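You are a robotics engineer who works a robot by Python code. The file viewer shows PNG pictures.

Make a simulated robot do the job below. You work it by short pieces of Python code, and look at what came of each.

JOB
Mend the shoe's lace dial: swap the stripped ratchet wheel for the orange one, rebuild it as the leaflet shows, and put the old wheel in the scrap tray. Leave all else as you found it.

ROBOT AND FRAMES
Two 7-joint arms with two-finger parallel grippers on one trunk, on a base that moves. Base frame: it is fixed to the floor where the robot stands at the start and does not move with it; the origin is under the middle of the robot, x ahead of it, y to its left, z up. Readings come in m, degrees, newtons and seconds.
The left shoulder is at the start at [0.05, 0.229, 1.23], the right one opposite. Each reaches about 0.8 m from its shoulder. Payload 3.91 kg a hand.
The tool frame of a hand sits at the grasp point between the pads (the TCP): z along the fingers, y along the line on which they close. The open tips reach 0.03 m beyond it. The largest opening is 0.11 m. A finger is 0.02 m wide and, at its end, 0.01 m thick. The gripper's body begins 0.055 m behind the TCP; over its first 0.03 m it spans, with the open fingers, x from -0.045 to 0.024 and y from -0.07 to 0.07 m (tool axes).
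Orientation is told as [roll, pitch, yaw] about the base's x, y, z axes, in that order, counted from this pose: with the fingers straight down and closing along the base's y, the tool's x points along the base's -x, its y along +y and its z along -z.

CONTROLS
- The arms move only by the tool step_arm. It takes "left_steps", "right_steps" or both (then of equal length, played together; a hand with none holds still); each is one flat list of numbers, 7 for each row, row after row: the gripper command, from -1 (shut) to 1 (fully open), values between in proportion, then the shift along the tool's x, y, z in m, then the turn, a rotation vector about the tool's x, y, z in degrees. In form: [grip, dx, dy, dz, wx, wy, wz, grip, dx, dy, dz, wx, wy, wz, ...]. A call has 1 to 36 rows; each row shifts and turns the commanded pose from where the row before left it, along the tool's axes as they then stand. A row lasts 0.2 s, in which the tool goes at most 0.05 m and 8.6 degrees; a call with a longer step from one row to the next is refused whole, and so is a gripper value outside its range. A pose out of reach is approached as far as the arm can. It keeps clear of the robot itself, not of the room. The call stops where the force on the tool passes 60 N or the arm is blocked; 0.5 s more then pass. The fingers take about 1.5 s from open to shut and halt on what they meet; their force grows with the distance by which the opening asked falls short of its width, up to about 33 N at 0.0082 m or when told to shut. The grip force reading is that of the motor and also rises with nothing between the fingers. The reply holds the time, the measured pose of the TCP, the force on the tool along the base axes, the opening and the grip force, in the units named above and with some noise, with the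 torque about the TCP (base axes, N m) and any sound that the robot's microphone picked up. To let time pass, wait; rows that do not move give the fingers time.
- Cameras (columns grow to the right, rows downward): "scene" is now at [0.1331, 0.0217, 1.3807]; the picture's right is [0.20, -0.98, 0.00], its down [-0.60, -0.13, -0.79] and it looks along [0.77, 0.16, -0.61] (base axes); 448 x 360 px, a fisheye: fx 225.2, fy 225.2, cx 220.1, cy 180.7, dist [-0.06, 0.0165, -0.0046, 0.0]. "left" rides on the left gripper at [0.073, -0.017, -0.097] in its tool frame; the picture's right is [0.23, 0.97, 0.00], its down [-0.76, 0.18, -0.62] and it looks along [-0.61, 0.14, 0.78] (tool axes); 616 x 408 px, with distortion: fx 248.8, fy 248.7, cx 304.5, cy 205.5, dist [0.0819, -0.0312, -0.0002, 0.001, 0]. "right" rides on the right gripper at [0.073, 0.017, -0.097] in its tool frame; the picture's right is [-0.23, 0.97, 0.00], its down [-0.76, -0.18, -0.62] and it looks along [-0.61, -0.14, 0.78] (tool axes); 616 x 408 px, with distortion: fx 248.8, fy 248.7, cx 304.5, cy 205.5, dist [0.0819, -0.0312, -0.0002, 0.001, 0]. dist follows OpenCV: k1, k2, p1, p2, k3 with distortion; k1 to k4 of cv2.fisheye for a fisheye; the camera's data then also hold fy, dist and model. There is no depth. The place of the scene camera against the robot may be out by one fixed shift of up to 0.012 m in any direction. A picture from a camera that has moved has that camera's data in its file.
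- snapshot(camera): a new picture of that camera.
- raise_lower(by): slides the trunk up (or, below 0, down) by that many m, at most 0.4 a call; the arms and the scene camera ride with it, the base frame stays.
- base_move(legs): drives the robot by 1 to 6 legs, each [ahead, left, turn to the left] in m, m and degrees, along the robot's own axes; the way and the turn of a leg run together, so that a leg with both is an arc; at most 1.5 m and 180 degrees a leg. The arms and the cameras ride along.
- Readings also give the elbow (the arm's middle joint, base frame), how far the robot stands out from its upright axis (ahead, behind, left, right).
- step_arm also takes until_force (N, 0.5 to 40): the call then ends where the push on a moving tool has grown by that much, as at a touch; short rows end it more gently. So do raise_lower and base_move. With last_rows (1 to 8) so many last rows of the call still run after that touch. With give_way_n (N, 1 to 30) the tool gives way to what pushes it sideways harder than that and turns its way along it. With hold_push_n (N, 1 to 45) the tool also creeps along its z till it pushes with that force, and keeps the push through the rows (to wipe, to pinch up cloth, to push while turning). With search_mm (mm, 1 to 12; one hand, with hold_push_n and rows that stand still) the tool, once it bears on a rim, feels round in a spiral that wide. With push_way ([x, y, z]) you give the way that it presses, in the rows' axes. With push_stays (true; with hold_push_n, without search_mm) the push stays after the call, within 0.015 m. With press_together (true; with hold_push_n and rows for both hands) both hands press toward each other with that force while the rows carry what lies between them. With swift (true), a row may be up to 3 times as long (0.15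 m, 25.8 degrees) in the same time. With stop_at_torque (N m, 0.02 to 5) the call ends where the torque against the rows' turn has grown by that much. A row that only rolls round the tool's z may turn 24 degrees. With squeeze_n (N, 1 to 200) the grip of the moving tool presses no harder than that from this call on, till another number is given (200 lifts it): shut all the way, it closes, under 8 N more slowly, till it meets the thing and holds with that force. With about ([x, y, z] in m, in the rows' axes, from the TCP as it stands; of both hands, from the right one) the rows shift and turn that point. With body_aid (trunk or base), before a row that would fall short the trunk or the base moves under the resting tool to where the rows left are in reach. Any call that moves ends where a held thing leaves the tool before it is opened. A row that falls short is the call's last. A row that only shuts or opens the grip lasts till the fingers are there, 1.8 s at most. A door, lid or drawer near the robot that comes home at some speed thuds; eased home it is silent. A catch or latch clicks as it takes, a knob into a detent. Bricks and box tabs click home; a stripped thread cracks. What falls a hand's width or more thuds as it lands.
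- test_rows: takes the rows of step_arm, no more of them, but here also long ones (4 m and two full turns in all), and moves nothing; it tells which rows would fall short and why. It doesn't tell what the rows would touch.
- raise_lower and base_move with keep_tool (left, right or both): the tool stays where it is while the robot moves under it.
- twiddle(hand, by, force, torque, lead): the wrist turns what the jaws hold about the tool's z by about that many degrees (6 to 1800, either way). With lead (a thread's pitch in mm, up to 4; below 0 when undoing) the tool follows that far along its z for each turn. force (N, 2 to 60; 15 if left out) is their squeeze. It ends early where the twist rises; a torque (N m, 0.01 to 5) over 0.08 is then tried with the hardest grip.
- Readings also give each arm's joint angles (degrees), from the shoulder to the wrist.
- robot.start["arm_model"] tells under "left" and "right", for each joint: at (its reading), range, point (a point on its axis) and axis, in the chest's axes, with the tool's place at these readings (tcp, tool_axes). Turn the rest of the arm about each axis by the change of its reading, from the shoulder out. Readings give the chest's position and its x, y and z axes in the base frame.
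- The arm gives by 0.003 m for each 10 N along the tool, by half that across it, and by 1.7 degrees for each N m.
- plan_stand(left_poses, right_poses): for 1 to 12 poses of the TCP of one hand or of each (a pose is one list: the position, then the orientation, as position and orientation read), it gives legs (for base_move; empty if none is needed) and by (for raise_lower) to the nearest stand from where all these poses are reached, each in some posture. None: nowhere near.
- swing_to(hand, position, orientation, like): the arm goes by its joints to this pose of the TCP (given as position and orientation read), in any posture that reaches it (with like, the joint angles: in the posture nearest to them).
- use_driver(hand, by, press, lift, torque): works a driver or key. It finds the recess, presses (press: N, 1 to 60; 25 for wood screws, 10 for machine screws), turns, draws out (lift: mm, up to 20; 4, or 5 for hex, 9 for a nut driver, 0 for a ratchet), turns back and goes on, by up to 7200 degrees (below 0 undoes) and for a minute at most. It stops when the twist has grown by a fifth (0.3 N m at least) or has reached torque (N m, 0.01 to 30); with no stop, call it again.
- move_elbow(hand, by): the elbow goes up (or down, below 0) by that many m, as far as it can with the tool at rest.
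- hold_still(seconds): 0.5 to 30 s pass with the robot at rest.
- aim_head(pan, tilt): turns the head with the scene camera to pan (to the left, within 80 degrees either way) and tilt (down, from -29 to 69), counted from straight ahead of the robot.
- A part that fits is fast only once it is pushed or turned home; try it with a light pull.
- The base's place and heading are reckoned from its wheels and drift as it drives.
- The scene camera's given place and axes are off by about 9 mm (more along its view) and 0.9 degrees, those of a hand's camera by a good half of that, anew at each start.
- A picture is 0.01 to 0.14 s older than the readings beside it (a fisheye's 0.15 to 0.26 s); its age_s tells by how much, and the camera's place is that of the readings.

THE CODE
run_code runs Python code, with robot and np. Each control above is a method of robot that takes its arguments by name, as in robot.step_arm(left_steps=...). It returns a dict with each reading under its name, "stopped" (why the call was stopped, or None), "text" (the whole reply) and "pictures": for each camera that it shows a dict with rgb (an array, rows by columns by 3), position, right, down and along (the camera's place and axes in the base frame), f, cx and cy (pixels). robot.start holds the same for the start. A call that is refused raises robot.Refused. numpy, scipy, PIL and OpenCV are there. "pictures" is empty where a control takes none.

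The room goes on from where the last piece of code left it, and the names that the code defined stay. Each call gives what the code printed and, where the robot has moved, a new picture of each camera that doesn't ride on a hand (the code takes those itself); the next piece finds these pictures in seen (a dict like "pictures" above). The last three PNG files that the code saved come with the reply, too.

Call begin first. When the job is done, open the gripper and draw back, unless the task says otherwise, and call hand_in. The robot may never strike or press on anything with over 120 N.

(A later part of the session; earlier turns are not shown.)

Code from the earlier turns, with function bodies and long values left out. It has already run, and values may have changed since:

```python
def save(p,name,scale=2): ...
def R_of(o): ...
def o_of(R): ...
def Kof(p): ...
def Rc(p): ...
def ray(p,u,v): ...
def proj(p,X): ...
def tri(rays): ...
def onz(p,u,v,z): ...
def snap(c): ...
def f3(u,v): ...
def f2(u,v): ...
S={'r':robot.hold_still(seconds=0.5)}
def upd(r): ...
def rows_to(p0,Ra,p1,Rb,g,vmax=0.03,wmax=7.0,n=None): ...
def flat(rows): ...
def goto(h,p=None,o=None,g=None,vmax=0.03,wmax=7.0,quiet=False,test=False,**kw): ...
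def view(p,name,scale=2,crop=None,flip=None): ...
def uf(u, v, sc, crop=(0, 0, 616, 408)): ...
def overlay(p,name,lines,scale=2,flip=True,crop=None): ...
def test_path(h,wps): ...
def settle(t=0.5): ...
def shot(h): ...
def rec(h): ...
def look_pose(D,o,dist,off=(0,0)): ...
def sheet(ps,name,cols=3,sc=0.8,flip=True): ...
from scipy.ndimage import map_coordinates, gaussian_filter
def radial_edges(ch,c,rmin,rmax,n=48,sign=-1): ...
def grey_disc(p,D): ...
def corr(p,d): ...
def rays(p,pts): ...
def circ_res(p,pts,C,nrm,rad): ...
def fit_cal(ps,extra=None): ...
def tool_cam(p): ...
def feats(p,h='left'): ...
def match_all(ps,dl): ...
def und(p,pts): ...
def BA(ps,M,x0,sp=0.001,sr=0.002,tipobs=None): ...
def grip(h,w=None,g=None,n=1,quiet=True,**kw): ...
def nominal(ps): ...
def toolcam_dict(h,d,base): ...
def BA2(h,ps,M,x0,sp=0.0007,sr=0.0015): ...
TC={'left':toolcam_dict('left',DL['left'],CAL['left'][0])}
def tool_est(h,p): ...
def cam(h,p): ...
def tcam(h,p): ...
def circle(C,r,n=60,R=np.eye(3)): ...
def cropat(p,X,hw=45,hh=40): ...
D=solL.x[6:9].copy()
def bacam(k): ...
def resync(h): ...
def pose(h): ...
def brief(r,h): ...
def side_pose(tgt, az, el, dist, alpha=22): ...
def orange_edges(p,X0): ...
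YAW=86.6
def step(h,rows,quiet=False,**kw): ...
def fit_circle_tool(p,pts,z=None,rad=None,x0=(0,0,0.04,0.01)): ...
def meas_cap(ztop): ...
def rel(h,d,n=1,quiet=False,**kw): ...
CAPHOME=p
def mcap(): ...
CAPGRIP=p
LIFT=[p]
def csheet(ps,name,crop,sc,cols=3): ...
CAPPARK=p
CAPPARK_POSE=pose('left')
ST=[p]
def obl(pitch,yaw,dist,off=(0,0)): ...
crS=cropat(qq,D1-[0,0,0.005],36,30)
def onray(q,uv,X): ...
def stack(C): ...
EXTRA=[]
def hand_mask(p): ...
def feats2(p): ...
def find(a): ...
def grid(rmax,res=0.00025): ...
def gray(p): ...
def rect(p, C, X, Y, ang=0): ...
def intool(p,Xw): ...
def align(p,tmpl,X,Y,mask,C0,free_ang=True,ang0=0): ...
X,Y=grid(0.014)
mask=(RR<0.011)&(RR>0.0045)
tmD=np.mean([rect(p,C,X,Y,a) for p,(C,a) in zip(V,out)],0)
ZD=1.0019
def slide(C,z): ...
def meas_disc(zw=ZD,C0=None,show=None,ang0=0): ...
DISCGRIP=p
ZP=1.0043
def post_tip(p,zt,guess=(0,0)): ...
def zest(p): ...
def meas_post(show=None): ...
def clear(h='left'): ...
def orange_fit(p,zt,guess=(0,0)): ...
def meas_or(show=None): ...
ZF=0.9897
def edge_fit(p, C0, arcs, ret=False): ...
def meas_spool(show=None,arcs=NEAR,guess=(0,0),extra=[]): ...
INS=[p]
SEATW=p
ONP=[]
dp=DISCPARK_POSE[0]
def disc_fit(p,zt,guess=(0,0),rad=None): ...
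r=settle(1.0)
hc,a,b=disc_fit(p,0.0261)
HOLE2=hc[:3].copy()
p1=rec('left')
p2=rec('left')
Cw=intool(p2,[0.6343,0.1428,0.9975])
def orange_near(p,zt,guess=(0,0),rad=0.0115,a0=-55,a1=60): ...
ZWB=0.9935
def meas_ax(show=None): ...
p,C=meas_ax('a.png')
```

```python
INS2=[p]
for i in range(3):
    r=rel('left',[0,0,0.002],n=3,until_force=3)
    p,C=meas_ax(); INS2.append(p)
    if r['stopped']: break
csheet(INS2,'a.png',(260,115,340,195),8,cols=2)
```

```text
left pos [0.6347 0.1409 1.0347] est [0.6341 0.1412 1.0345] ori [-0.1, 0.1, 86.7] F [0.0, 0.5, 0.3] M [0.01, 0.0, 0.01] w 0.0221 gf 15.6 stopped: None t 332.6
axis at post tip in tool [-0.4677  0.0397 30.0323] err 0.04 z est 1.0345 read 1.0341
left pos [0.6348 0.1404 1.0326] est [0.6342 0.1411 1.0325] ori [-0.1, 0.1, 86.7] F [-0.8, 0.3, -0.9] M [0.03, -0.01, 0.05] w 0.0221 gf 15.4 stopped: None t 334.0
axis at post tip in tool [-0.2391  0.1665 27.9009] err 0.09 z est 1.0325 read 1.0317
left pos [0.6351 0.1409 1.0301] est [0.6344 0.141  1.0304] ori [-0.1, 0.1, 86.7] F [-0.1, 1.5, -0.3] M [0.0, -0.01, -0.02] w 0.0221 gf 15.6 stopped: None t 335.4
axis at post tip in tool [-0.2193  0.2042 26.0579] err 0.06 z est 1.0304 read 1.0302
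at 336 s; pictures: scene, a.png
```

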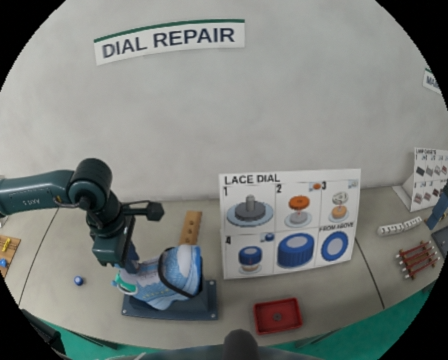

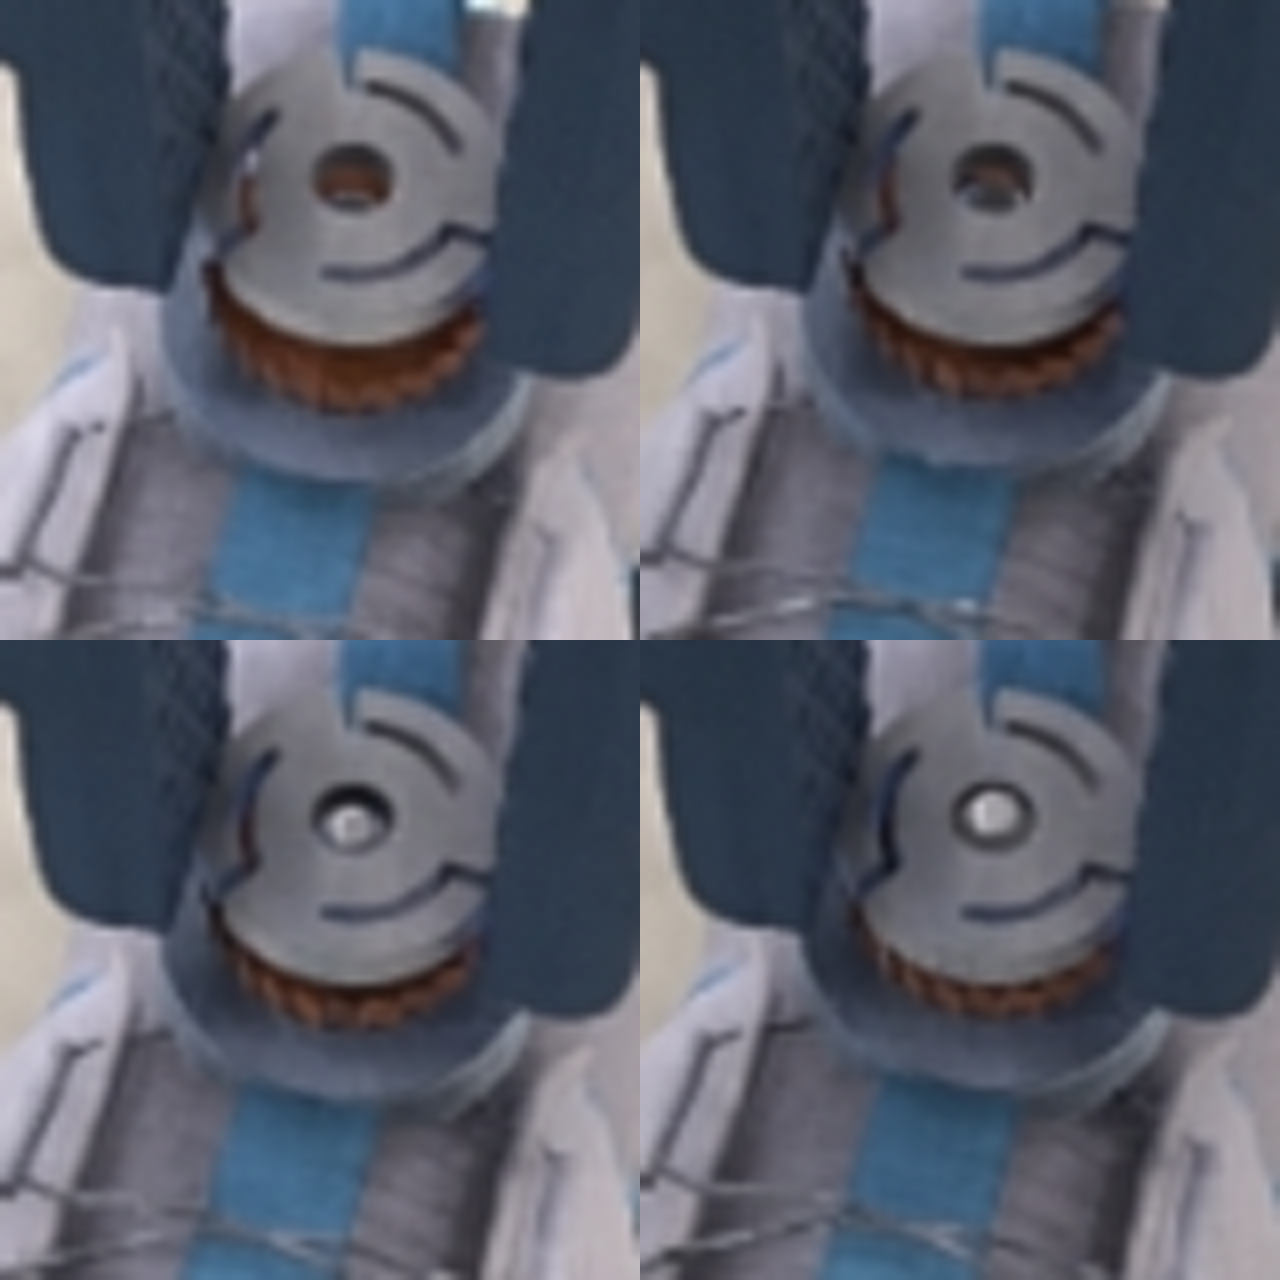

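```python
r=rel('left',[0,0,0.006],n=10,until_force=3)
r=settle(1); brief(r,'left')
p=rec('left'); print(tool_est('left',p)[0]); csheet([DISCGRIP,p],'a.png',(260,115,340,195),8,cols=2)
```

```text
left pos [0.6334 0.1413 1.0285] est [0.6334 0.1413 1.0285] ori [-0.1, 0.1, 86.7] F [0.7, 0.1, -0.4] M [0.01, 0.01, 0.0] w 0.0221 gf 16.2 stopped: stopped in row 7 (left hand): the force on the tool changed by as much as was asked; the commanded pose now lies on the row's line, as far along as the tool got t 337.7
    ["stopped in row 7 (left hand): the force on the tool changed by as much as was asked; the commanded pose now lies on the row's line, as far along as the tool got"]
left pos [0.6335 0.1413 1.0285] est [0.6334 0.1413 1.0285] ori [-0.1, 0.1, 86.7] F [-0.1, 0.4, -0.7] M [-0.04, 0.01, -0.02] w 0.0221 gf 15.4 stopped: None t 338.7
[0.6338 0.1412 1.0279]
at 339 s; pictures: scene, a.png
```

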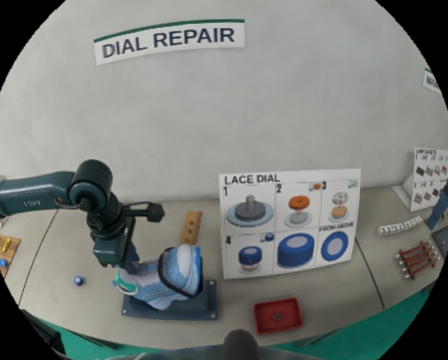

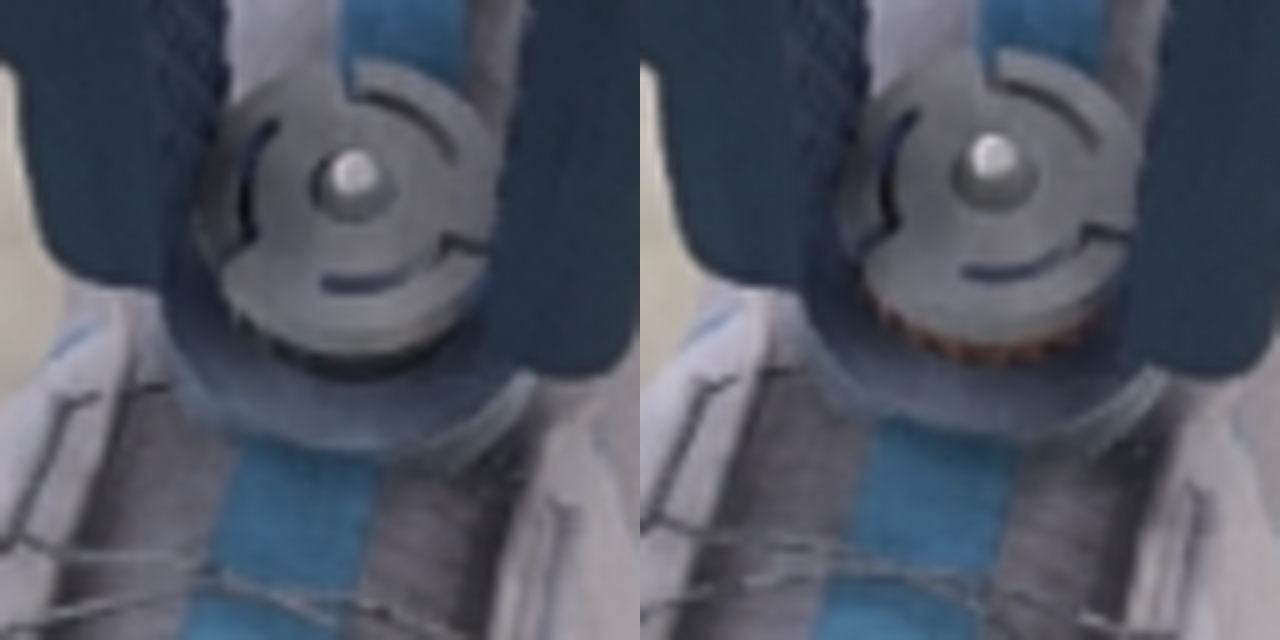

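```python
grip('left',0.046,n=2,quiet=False)
rel('left',[0,0,-0.017],n=4)
pt=rec('left')
goto('left',[D[0],D[1],1.09],[0,0,YAW],quiet=True)
goto('left',[D[0]+0.02,D[1],1.09],[0,0,150],quiet=True)
goto('left',[D[0]+0.04,D[1],1.09],[0,-20,180],quiet=True)
q,o=obl(-48,180,0.075,(-0.005,0))
goto('left',q,o,vmax=0.01,wmax=5)
ps=rec('left'); csheet([ST[1],ps],'a.png',crS,10,cols=2); csheet([ST[0],pt],'b.png',(255,105,345,195),7,cols=2)
goto('left',[D[0]+0.04,D[1],1.09],[0,-20,180],quiet=True)
goto('left',[D[0]+0.02,D[1],1.09],[0,0,150],quiet=True)
goto('left',[D[0],D[1],1.09],[0,0,YAW])
```

```text
left pos [0.6335 0.1413 1.0285] est [0.6334 0.1413 1.0285] ori [-0.1, 0.1, 86.7] F [-0.3, 0.0, 0.5] M [-0.02, 0.0, -0.02] w 0.0462 gf 0.1 stopped: None t 340.2
left pos [0.6347 0.1398 1.0437] est [0.6341 0.1406 1.0446] ori [-0.1, 0.1, 86.7] F [-0.3, -1.3, -0.2] M [0.0, 0.0, 0.02] w 0.0462 gf 0.1 stopped: None t 341.5
left pos [0.6933 0.1446 1.0459] est [0.6935 0.1433 1.0464] ori [0.2, -47.8, 180.0] F [-0.1, -0.3, 1.0] M [-0.01, 0.02, 0.03] w 0.0462 gf 0.0 stopped: None t 348.4
left pos [0.6346 0.1425 1.0893] est [0.6345 0.1428 1.0899] ori [0.1, -0.4, 86.5] F [-0.2, 1.0, 1.0] M [0.03, 0.04, 0.0] w 0.0462 gf 0.0 stopped: None t 354.1
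at 354 s; pictures: scene, a.png, b.png
```

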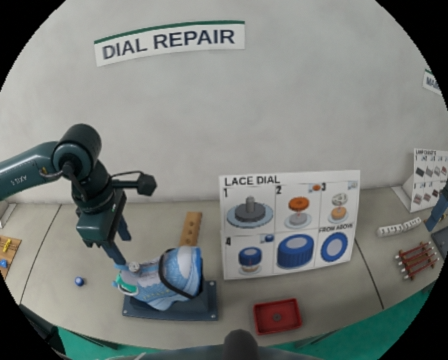

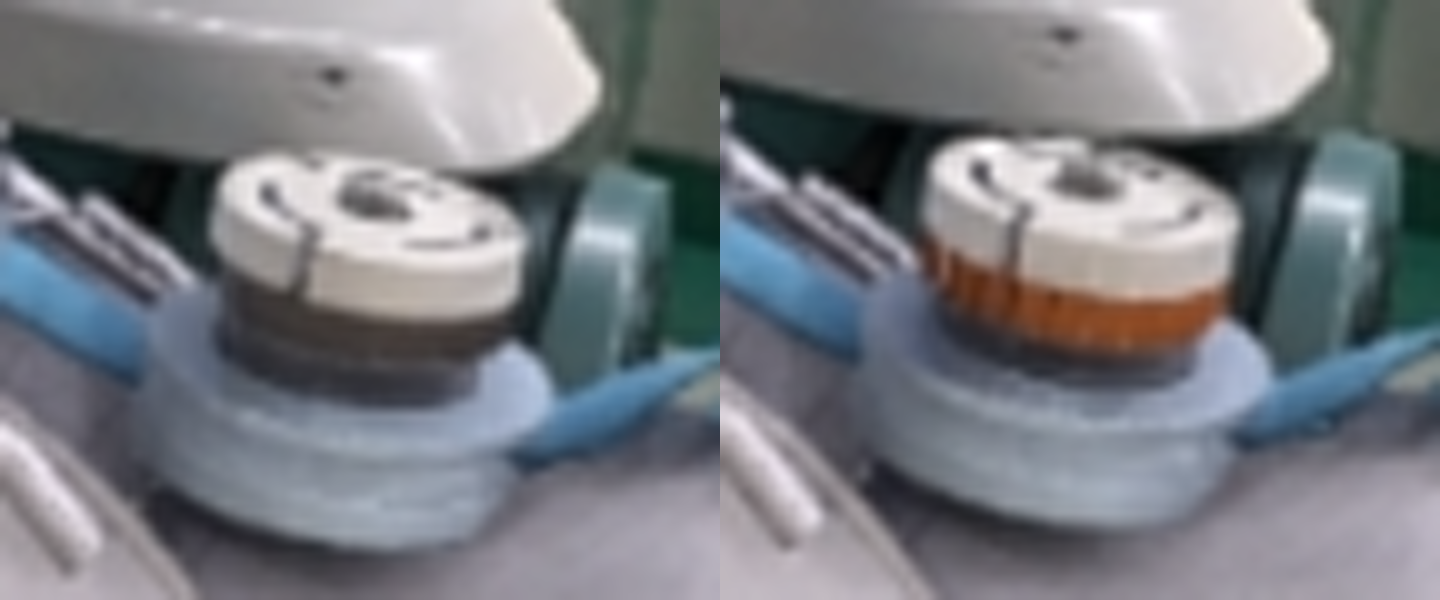

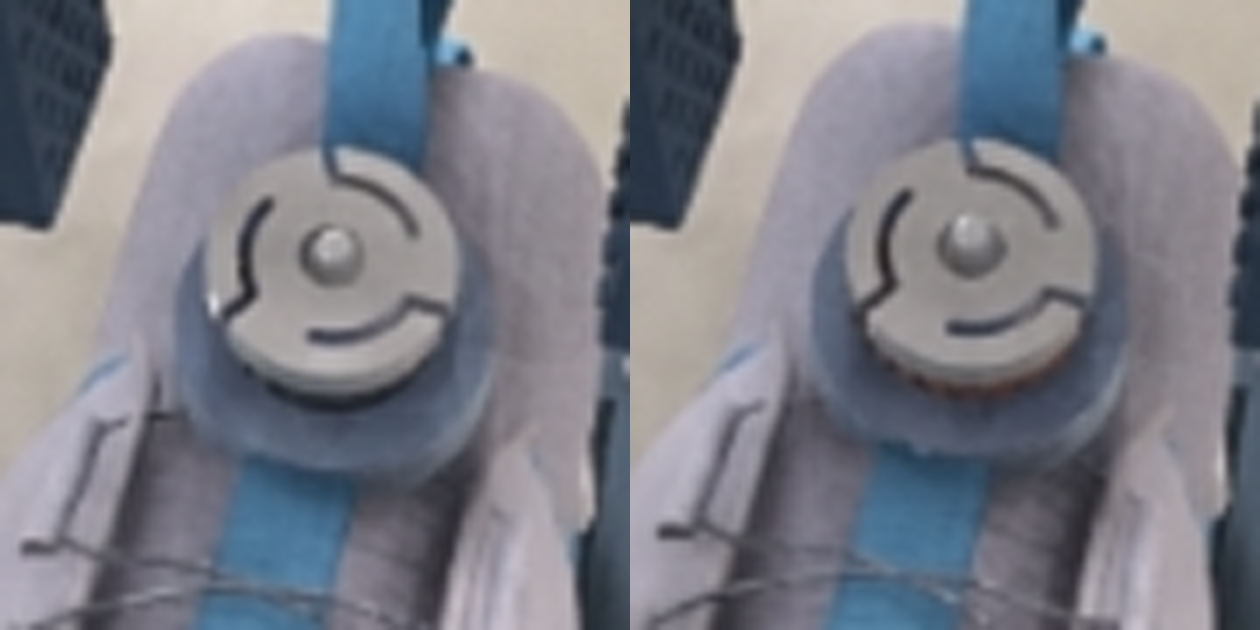

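```python
cp=CAPPARK_POSE[0]
goto('left',[cp[0],cp[1],1.09],[0,0,YAW],quiet=True)
goto('left',[cp[0],cp[1],0.89],[0,0,YAW],quiet=True)
goto('left',[cp[0],cp[1],0.858],[0,0,YAW],vmax=0.01)
def cap_fit(p,zt,rad=0.00903):
    q=TC['left']; img=np.asarray(p['rgb']).astype(float); ch=gaussian_filter(img[...,0],0.6)
    sc_=249/np.linalg.norm(np.array([0,0,zt])-q['position']); c=proj(q,[0,0,zt])[0]
    for i in range(2):
        pts=radial_edges(ch,c,0.0045*sc_,0.0122*sc_)
        a,sa=fit_circle_tool(p,pts,z=zt); c=proj(q,a[:3])[0]
    b,sb=fit_circle_tool(p,pts,rad=rad)
    print('by height',a*1000,'%.2f'%sa,'by size',b*1000); return a,b
print('ref (parked, z=16.1)'); ar,_=cap_fit(CAPPARK,0.0161); RCAP=ar[3]
ZCT=0.8164
p=rec('left'); a,b=cap_fit(p,zest(p)-ZCT,RCAP)
rel('left',[a[0],a[1],a[2]-0.024],n=4,until_force=3)
p=rec('left'); a,b=cap_fit(p,zest(p)-ZCT,RCAP); m_=(a+b)/2
rel('left',[0.7*m_[0],0.7*m_[1],m_[2]-0.0165],n=3,until_force=3)
p=rec('left'); a,b=cap_fit(p,zest(p)-ZCT,RCAP)
csheet([CAPPARK,p],'a.png',(240,115,360,215),6,cols=2)
```

```text
left pos [0.6798 0.4206 0.8575] est [0.6806 0.4207 0.8579] ori [0.1, 0.0, 86.5] F [-0.1, 0.1, 0.8] M [0.01, 0.01, 0.03] w 0.0462 gf 0.1 stopped: None t 359.5
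ref (parked, z=16.1)
by height [ 0.1395  0.0604 16.1     9.0677] 0.14 by size [ 0.4613  0.0079 15.5935  9.03  ]
by height [ 0.9098  0.2307 41.3527  9.0996] 0.12 by size [ 1.1774  0.186  40.8391  9.0677]
left pos [0.6815 0.4188 0.8418] est [0.6806 0.4196 0.8408] ori [0.0, 0.0, 86.5] F [-0.2, -0.4, -0.6] M [-0.02, 0.0, -0.02] w 0.0462 gf 0.0 stopped: None t 361.2
by height [-0.9438  0.704  24.7946  9.0713] 0.12 by size [-0.9134  0.6988 24.7439  9.0677]
left pos [0.6821 0.4203 0.8333] est [0.6805 0.4202 0.8327] ori [0.0, 0.0, 86.5] F [-0.1, 0.8, 0.0] M [-0.03, 0.0, 0.01] w 0.0462 gf 0.1 stopped: None t 362.7
by height [-0.0624  1.0709 16.7501  9.1083] 0.14 by size [ 0.2825  1.0102 16.2058  9.0677]
at 363 s; pictures: scene, a.png
```

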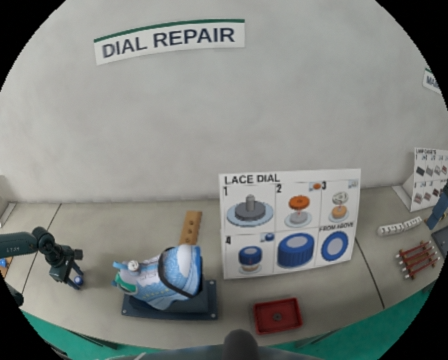

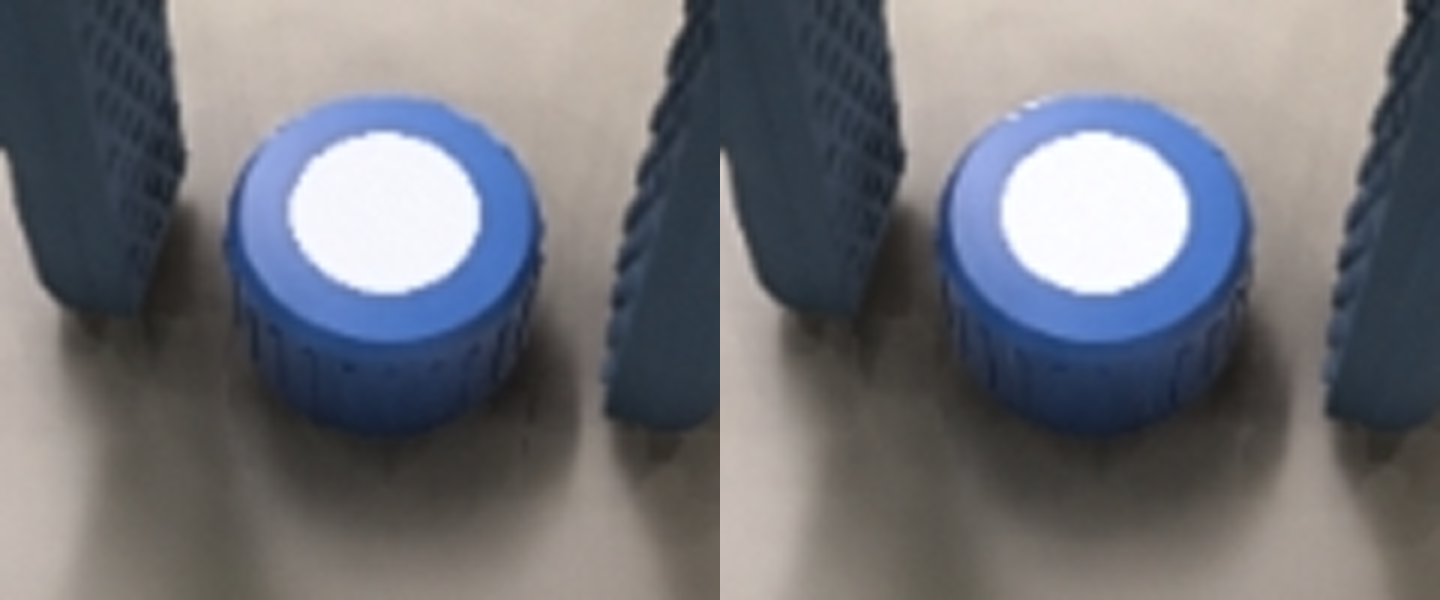

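```python
rel('left',[0,0.001,0],n=1)
p=rec('left'); a,b=cap_fit(p,0.0163,RCAP)
r=grip('left',g=-1,n=2,quiet=False,squeeze_n=30)
r=settle(1.0); brief(r,'left')
p=rec('left'); a,b=cap_fit(p,0.0163,RCAP)
rel('left',[0,0,-0.03],n=4)
goto('left',[cp[0],cp[1],1.10],[0,0,YAW],quiet=True,vmax=0.02)
goto('left',[0.6343,0.143,1.10],[0,0,YAW],quiet=True,vmax=0.02)
goto('left',[0.6342,0.1428,1.0635],[0,0,YAW],vmax=0.01)
p=rec('left'); a,b=cap_fit(p,0.0163); CAPC=b[:3].copy()
csheet([LIFT[-1],p],'a.png',(250,90,350,205),7,cols=2)
```

```text
left pos [0.6799 0.4206 0.8332] est [0.6796 0.4204 0.8328] ori [0.0, 0.0, 86.5] F [-0.3, -0.5, 0.2] M [0.01, -0.02, 0.0] w 0.0462 gf 0.0 stopped: None t 363.6
by height [ 0.294  -0.0189 16.3     9.0862] 0.13 by size [ 0.4507 -0.0444 16.0525  9.0677]
left pos [0.6797 0.4206 0.8331] est [0.6796 0.4204 0.8328] ori [0.0, 0.0, 86.5] F [0.7, 1.8, -0.1] M [-0.01, 0.0, -0.03] w 0.03 gf 32.9 stopped: None t 365.1
left pos [0.6797 0.4206 0.8331] est [0.6796 0.4204 0.8328] ori [0.0, 0.0, 86.5] F [0.4, 0.0, 0.0] M [-0.01, -0.01, 0.04] w 0.03 gf 32.8 stopped: None t 366.1
by height [ 0.278   0.0548 16.3     9.0694] 0.15 by size [ 0.2923  0.0525 16.2775  9.0677]
left pos [0.6805 0.4197 0.863 ] est [0.6798 0.4202 0.8628] ori [0.0, 0.0, 86.5] F [0.5, 0.1, -0.2] M [-0.02, 0.03, 0.03] w 0.03 gf 32.9 stopped: None t 367.8
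left pos [0.6343 0.1439 1.0636] est [0.6342 0.1431 1.0635] ori [0.0, 0.4, 86.6] F [0.3, 0.3, -1.0] M [-0.02, -0.02, 0.01] w 0.03 gf 32.5 stopped: None t 375.4
by height [ 0.2822  0.0621 16.3     9.0414] 0.11 by size [ 0.3792  0.0462 16.1469  9.03  ]
at 376 s; pictures: scene, a.png
```

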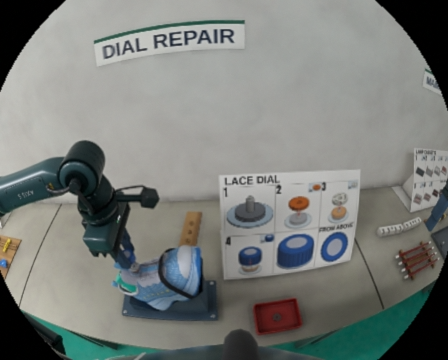

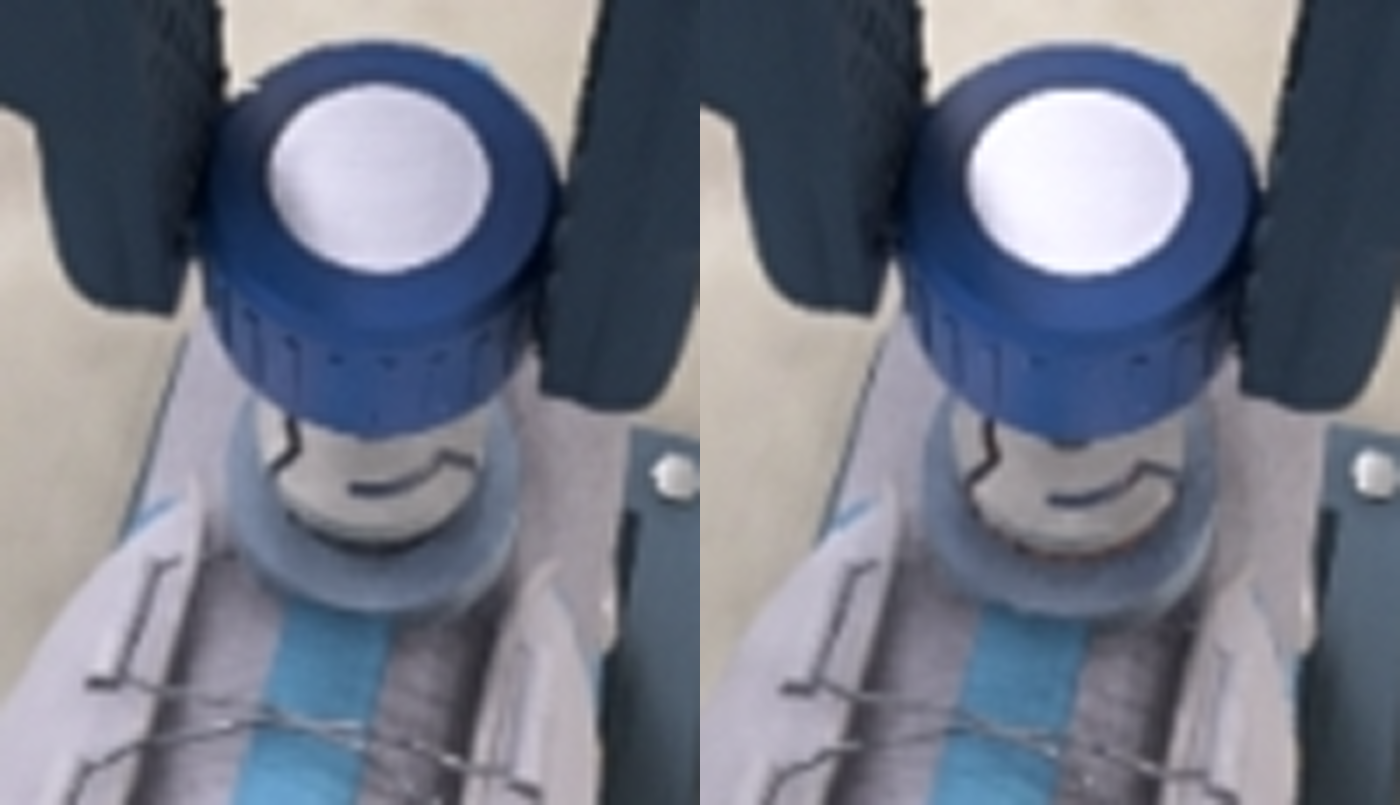

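```python
ZDB=0.9977
def disc_near(p,zt,guess=(0,0),a0=-40,a1=45):
    img=np.asarray(p['rgb']).astype(float); pp=dict(p); pp['g']=gaussian_filter(img[...,1]*0.6+img[...,2]*0.4,0.5)
    return edge_fit(pp,[guess[0],guess[1],zt],[(0.0,0.0118,a0,a1,-1,0.0012)])
for p_ in [ST[0],pt,EXTRA[-1],EXTRA[0]]:
    z_=tool_est('left',p_)[0][2]; Ct,_,e=align(p_,tmD,X,Y,mask,intool(p_,[0.6345,0.1428,ZD])); Ct=slide(Ct,z_-ZD)
    dn=disc_near(p_,z_-ZDB,Ct[:2]); print('template',Ct*1000,'near',dn[0]*1000,'%.2f %.2f'%(dn[1]*1000,dn[2]*1000))
for p_ in LIFT[3:]+[p]:
    z_=tool_est('left',p_)[0][2]; dn=disc_near(p_,z_-ZDB); print('z %.4f'%z_,dn[0]*1000,'%.2f %.2f'%(dn[1]*1000,dn[2]*1000))
```

```text
template [ 0.2388  0.4933 42.3627] near [ 0.0235  0.4303 46.5627] 0.06 -0.03
template [-0.718  -0.1321 42.2222] near [-0.94   -0.1181 46.4222] 0.06 -0.02
template [ 0.7473 -0.9128 37.3817] near [ 0.5814 -1.0409 41.5817] 0.05 -0.01
template [-0.1685 -0.3386 73.3228] near [-1.5055  0.045  77.5228] 0.08 0.02
z 1.0432 [-0.4121 -0.3633 45.5171] 0.06 0.02
z 1.0490 [-0.3268 -0.405  51.3324] 0.05 -0.00
z 1.0628 [-0.3729 -0.5534 65.0612] 0.09 -0.01
z 1.0634 [ 0.6021 -0.3282 65.7238] 0.09 -0.02
at 376 s; pictures: none, as the robot has not moved
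```

```python
def meas_dn():
    p=rec('left'); z_=zest(p); C,e,_=disc_near(p,z_-ZDB); C=C+[0.0002,0.00005,0]
    d=C[:2]-CAPC[:2]; print('axis - cap',d*1000,'err %.2f'%(e*1000),'z %.4f'%z_); return p,d,z_
p,d,z_=meas_dn()
rel('left',[d[0],d[1],z_-1.049],n=3,until_force=3)
p,d,z_=meas_dn()
rel('left',[0.7*d[0],0.7*d[1],z_-1.043],n=3,until_force=3)
p,d,z_=meas_dn()
for i in range(3):
    if np.linalg.norm(d)<0.0005: break
    rel('left',[0.8*d[0],0.8*d[1],0],n=1); p,d,z_=meas_dn()
csheet([LIFT[3],p],'a.png',(250,90,350,205),7,cols=2)
```

```text
axis - cap [ 0.4269 -0.26  ] err 0.10 z 1.0635
left pos [0.6335 0.1438 1.0498] est [0.6342 0.1429 1.0492] ori [0.0, 0.3, 86.6] F [0.5, -0.9, -0.1] M [-0.02, 0.01, 0.02] w 0.03 gf 32.7 stopped: None t 377.4
axis - cap [ 0.8649 -1.0605] err 0.05 z 1.0495
left pos [0.6351 0.1417 1.0424] est [0.635  0.1422 1.0427] ori [0.0, 0.3, 86.6] F [0.2, -0.1, 0.5] M [0.0, -0.01, -0.02] w 0.03 gf 33.4 stopped: None t 379.0
axis - cap [-0.0114  0.5696] err 0.10 z 1.0426
left pos [0.6347 0.1429 1.0424] est [0.6345 0.1423 1.0426] ori [0.0, 0.3, 86.6] F [0.6, -0.6, 0.4] M [0.0, 0.0, -0.02] w 0.03 gf 32.9 stopped: None t 380.0
axis - cap [ 0.0549 -0.3384] err 0.09 z 1.0426
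at 381 s; pictures: scene, a.png
```

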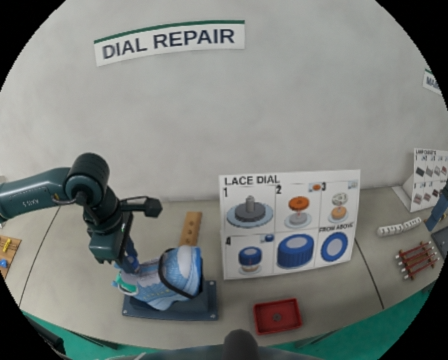

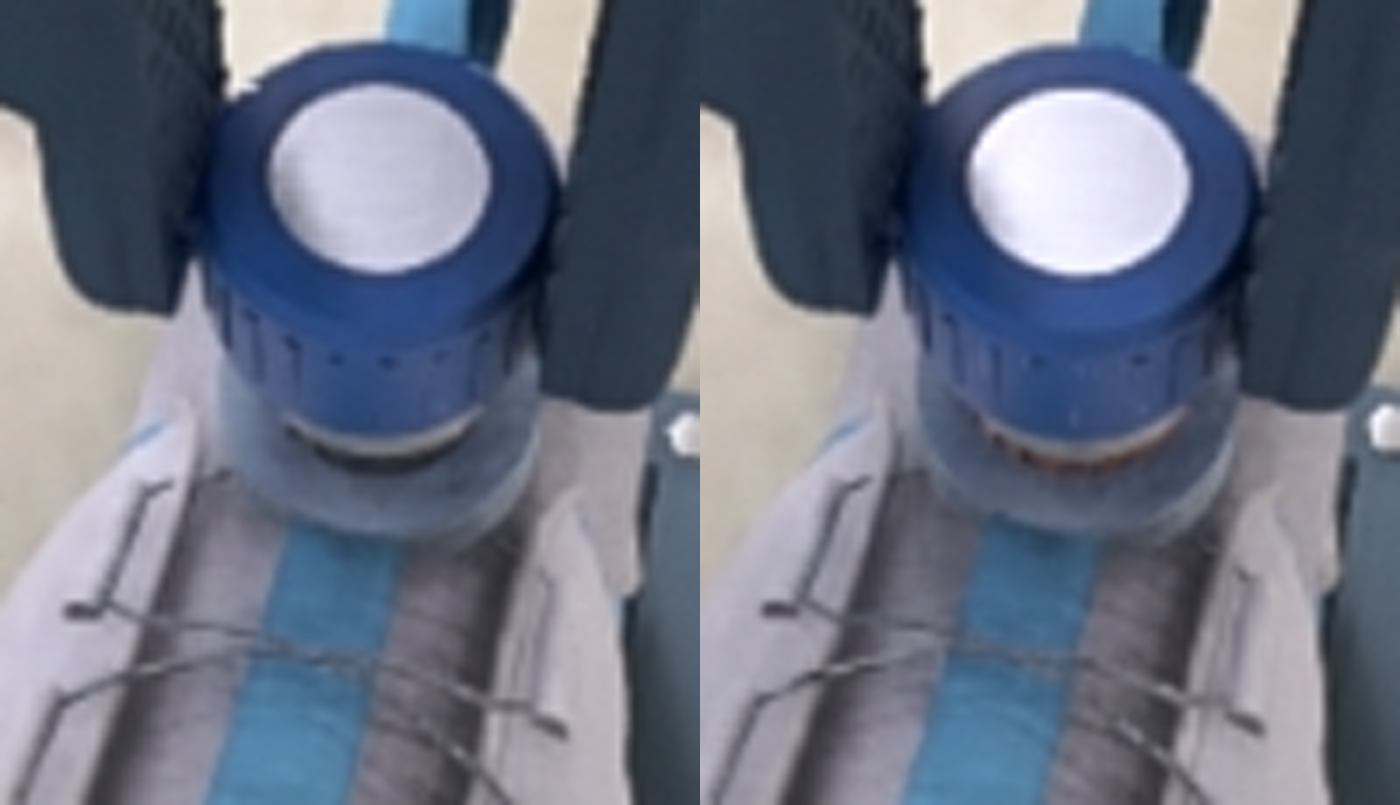

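```python
CI=[]
for dz in [0.006,0.005,0.004,0.005]:
    r=rel('left',[0,0,dz],n=int(dz/0.001),until_force=4); CI.append(rec('left'))
    if r['stopped']: break
csheet(CI+[LIFT[0],CAPGRIP],'a.png',(250,100,345,210),5)
```

```text
left pos [0.6341 0.1434 1.0369] est [0.6345 0.1425 1.0367] ori [0.0, 0.3, 86.6] F [0.8, -0.2, 0.0] M [0.02, -0.01, -0.01] w 0.03 gf 32.7 stopped: None t 382.2
left pos [0.6347 0.1429 1.0315] est [0.6345 0.1426 1.0316] ori [0.0, 0.3, 86.6] F [-0.1, 0.2, 0.0] M [0.0, 0.01, 0.0] w 0.03 gf 33.0 stopped: None t 384.1
left pos [0.6346 0.1421 1.0293] est [0.6345 0.1425 1.0279] ori [0.0, 0.2, 86.6] F [1.3, 1.7, 3.0] M [0.13, 0.04, -0.03] w 0.03 gf 32.8 stopped: None t 385.8
left pos [0.6345 0.142  1.0219] est [0.6345 0.1424 1.0227] ori [0.0, 0.1, 86.6] F [0.1, 0.7, 0.0] M [-0.01, -0.01, 0.01] w 0.03 gf 33.0 stopped: None t 387.8
at 388 s; pictures: scene, a.png
```

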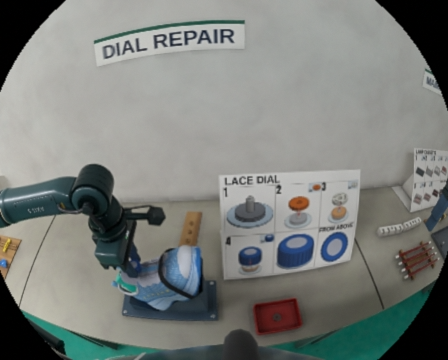

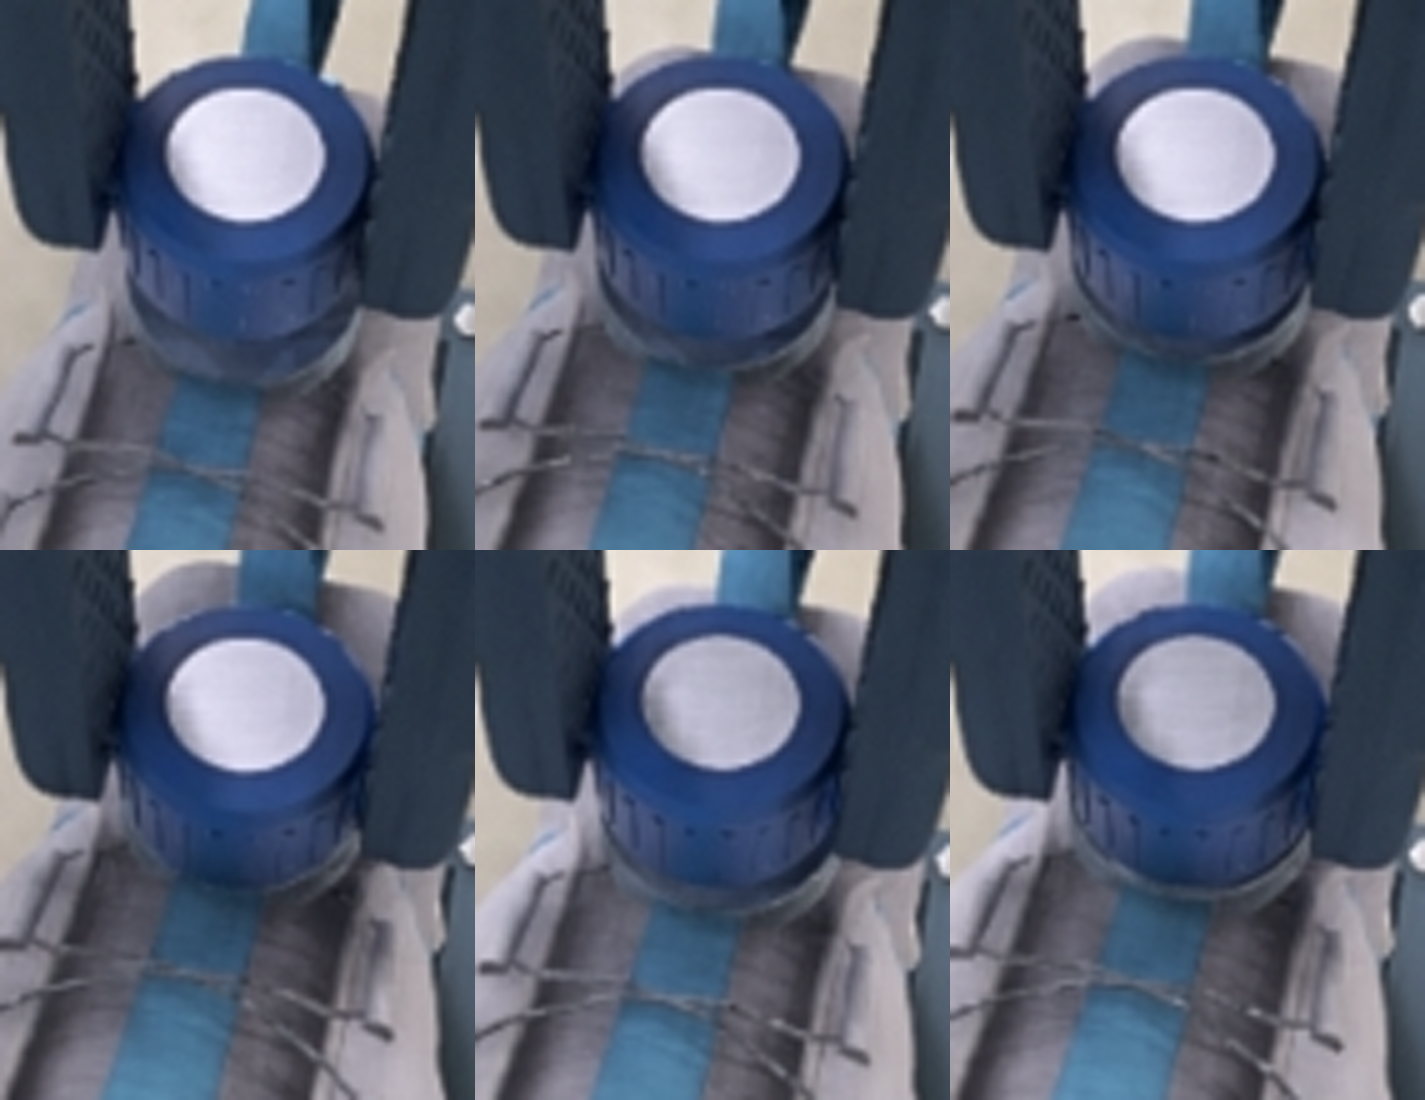

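```python
for i in range(10):
    r=rel('left',[0,0,0.0008],n=1)
    F=np.array(r['left_contact_force'])
    if 'heard' in r['text'] or r['stopped'] or np.linalg.norm(F)>18: break
p=rec('left'); cap_fit(p,0.0163); brief(S['r'],'left')
csheet([p,CAPGRIP],'a.png',(245,90,350,210),7,cols=2)
```

```text
left pos [0.6345 0.142  1.0219] est [0.6345 0.1423 1.0219] ori [0.0, 0.1, 86.6] F [-0.8, 0.4, 2.7] M [0.04, 0.02, 0.05] w 0.03 gf 33.4 stopped: None t 388.6
left pos [0.6344 0.142  1.0219] est [0.6345 0.1423 1.0213] ori [0.0, 0.1, 86.6] F [-0.3, 1.1, 6.4] M [0.03, 0.03, -0.01] w 0.03 gf 32.8 stopped: None t 389.0
left pos [0.6345 0.1419 1.0219] est [0.6345 0.1422 1.0207] ori [0.0, 0.1, 86.6] F [0.9, 0.9, 5.5] M [0.04, 0.0, 0.01] w 0.03 gf 32.6 stopped: None t 389.3
left pos [0.6344 0.1419 1.0219] est [0.6345 0.1422 1.0202] ori [-0.1, 0.1, 86.6] F [-0.3, 0.3, 8.3] M [0.05, 0.04, 0.04] w 0.03 gf 32.9 stopped: None t 389.6
left pos [0.6344 0.1419 1.0219] est [0.6345 0.1421 1.0197] ori [-0.1, 0.1, 86.6] F [0.1, 1.2, 10.2] M [0.07, 0.12, -0.02] w 0.03 gf 33.3 stopped: None t 389.9
    ['heard: snap']
by height [ 0.2733  0.0462 16.3     9.0349] 0.10 by size [ 0.3154  0.0393 16.2337  9.03  ]
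left pos [0.6345 0.1423 1.0219] est [0.6345 0.1421 1.0197] ori [-0.1, 0.0, 86.6] F [-0.5, 2.0, 9.1] M [0.09, 0.04, 0.03] w 0.03 gf 33.6 stopped: None t 390.4
at 390 s; pictures: scene, a.png
```

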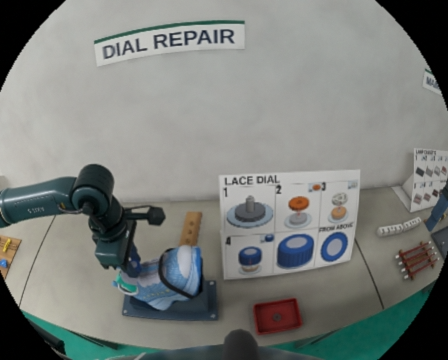

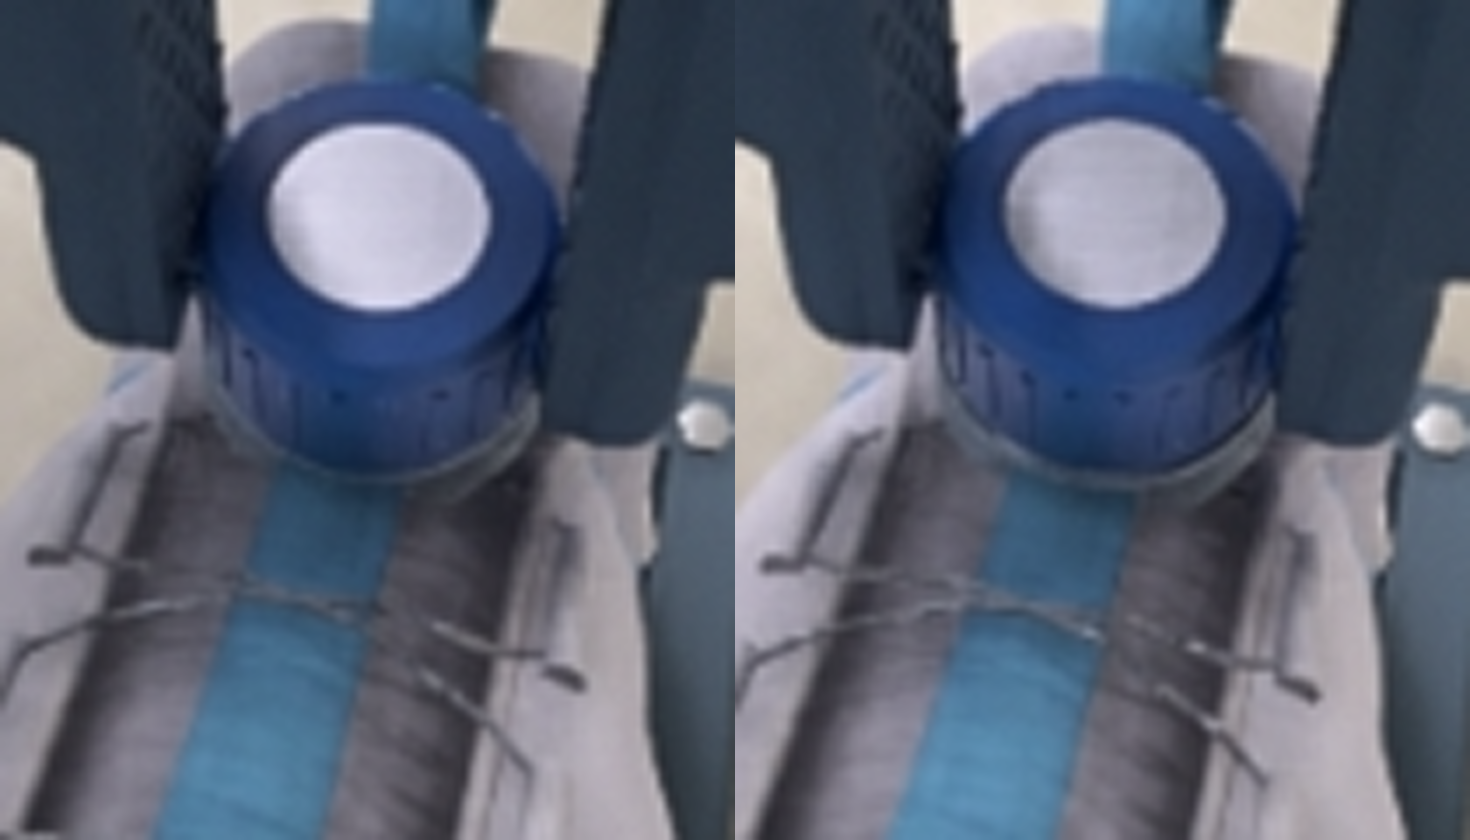

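```python
def fmean():
    r=settle(1.0); print('   mean F',r['left_contact_force'],'M',r['left_moment'],'z',r['left_position'][2],[l for l in r['text'].split('\n') if 'heard' in l]); return np.array(r['left_contact_force'])
rel('left',[0,0,-0.0025],n=2); F=fmean()
for i in range(6):
    if F[2]<-1.8: break
    r=rel('left',[0,0,-0.0005],n=1); F=fmean()
    if 'heard' in r['text']: break
```

```text
left pos [0.6344 0.1438 1.0235] est [0.6345 0.1424 1.0224] ori [0.0, -0.1, 86.6] F [-1.8, 3.5, 6.0] M [0.09, 0.06, 0.0] w 0.03 gf 32.7 stopped: None t 391.0
   mean F [-0.7, 4.4, 5.9] M [0.1, 0.08, -0.01] z 1.0235 []
left pos [0.6344 0.144  1.0235] est [0.6345 0.1426 1.023 ] ori [0.1, 0.0, 86.6] F [-2.0, 3.8, 3.8] M [0.07, 0.03, -0.01] w 0.03 gf 33.1 stopped: None t 392.4
   mean F [-1.6, 3.5, 4.0] M [0.07, 0.01, 0.02] z 1.0235 []
left pos [0.6344 0.1441 1.0235] est [0.6344 0.1428 1.0235] ori [0.1, 0.0, 86.6] F [-1.3, 4.2, 3.9] M [0.06, 0.03, 0.03] w 0.03 gf 33.2 stopped: None t 393.6
   mean F [-1.8, 3.8, 3.1] M [0.03, 0.01, -0.01] z 1.0235 []
left pos [0.6343 0.1441 1.0235] est [0.6344 0.143  1.0239] ori [0.0, 0.0, 86.6] F [0.3, 2.9, 2.9] M [0.08, -0.02, -0.02] w 0.03 gf 33.2 stopped: None t 395.0
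   mean F [0.5, 3.9, 2.7] M [0.06, -0.04, -0.02] z 1.0235 []
left pos [0.6343 0.1441 1.0235] est [0.6344 0.1431 1.0243] ori [0.0, 0.0, 86.6] F [-0.1, 1.7, 0.3] M [0.1, -0.03, 0.01] w 0.03 gf 33.2 stopped: None t 396.3
   mean F [-0.3, 1.9, 0.6] M [0.1, -0.02, 0.0] z 1.0235 []
left pos [0.6344 0.1441 1.0235] est [0.6344 0.1433 1.0246] ori [0.1, 0.0, 86.6] F [-1.7, 3.6, -2.8] M [0.03, -0.05, 0.01] w 0.03 gf 33.3 stopped: None t 397.8
   mean F [-1.6, 2.3, -1.2] M [0.04, -0.03, 0.03] z 1.0235 []
left pos [0.6344 0.144  1.0235] est [0.6344 0.1434 1.0249] ori [0.0, -0.1, 86.8] F [1.2, 5.5, -1.3] M [0.07, -0.07, -0.07] w 0.03 gf 32.6 stopped: None t 399.1
   mean F [0.8, 4.6, -0.9] M [0.08, -0.05, 0.0] z 1.0235 []
at 400 s; pictures: scene
```

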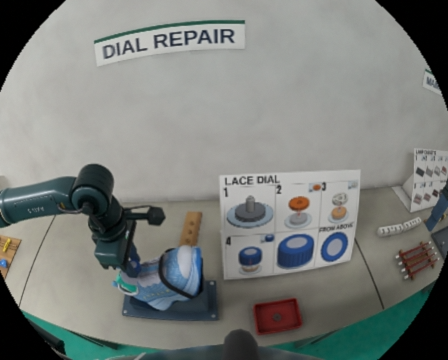

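```python
r=rel('left',[0,0,-0.0005],n=1); F=fmean()
p=rec('left')
r=rel('left',[-0.0005,0,0.001],n=1); F=fmean()
grip('left',0.046,n=2,quiet=False)
p1=rec('left'); cap_fit(p1,0.0163)
rel('left',[0,0,-0.024],n=4)
p2=rec('left'); a,b=cap_fit(p2,zest(p2)-D[2]); T,R=tool_est('left',p2); print(T+R@b[:3])
csheet([CAPHOME,p1],'a.png',(245,90,350,210),7,cols=2)
view(p2,'b.png',7,crop=(220,90,390,230),flip=True)
```

```text
left pos [0.6344 0.144  1.0235] est [0.6344 0.1435 1.0251] ori [-0.1, -0.1, 86.6] F [1.3, 4.8, -1.9] M [0.07, -0.05, -0.04] w 0.03 gf 32.8 stopped: None t 400.4
   mean F [1.1, 5.1, -1.1] M [0.1, -0.01, 0.01] z 1.0235 []
left pos [0.6344 0.1441 1.0235] est [0.6344 0.144  1.024 ] ori [-0.1, 0.0, 86.6] F [0.8, 1.8, -2.1] M [0.0, -0.02, 0.01] w 0.03 gf 32.8 stopped: None t 402.3
   mean F [-0.3, 2.5, -2.7] M [0.09, -0.04, 0.05] z 1.0235 []
left pos [0.6346 0.1417 1.0237] est [0.6344 0.144  1.024 ] ori [-0.1, 0.0, 86.6] F [0.4, -1.1, 1.0] M [-0.01, -0.03, 0.04] w 0.046 gf 0.0 stopped: None t 404.1
by height [-0.1678 -0.0864 16.3     8.9603] 0.11 by size [-0.7716  0.0106 17.2479  9.03  ]
left pos [0.6344 0.1424 1.0459] est [0.6344 0.1438 1.0477] ori [-0.1, 0.0, 86.6] F [0.3, 0.3, 0.9] M [0.0, 0.01, -0.01] w 0.046 gf 0.0 stopped: None t 405.9
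by height [-0.2534  0.3103 40.0767  9.0351] 0.09 by size [-0.2098  0.303  39.9949  9.03  ]
[0.6342 0.1423 1.0068]
at 406 s; pictures: scene, a.png, b.png
```

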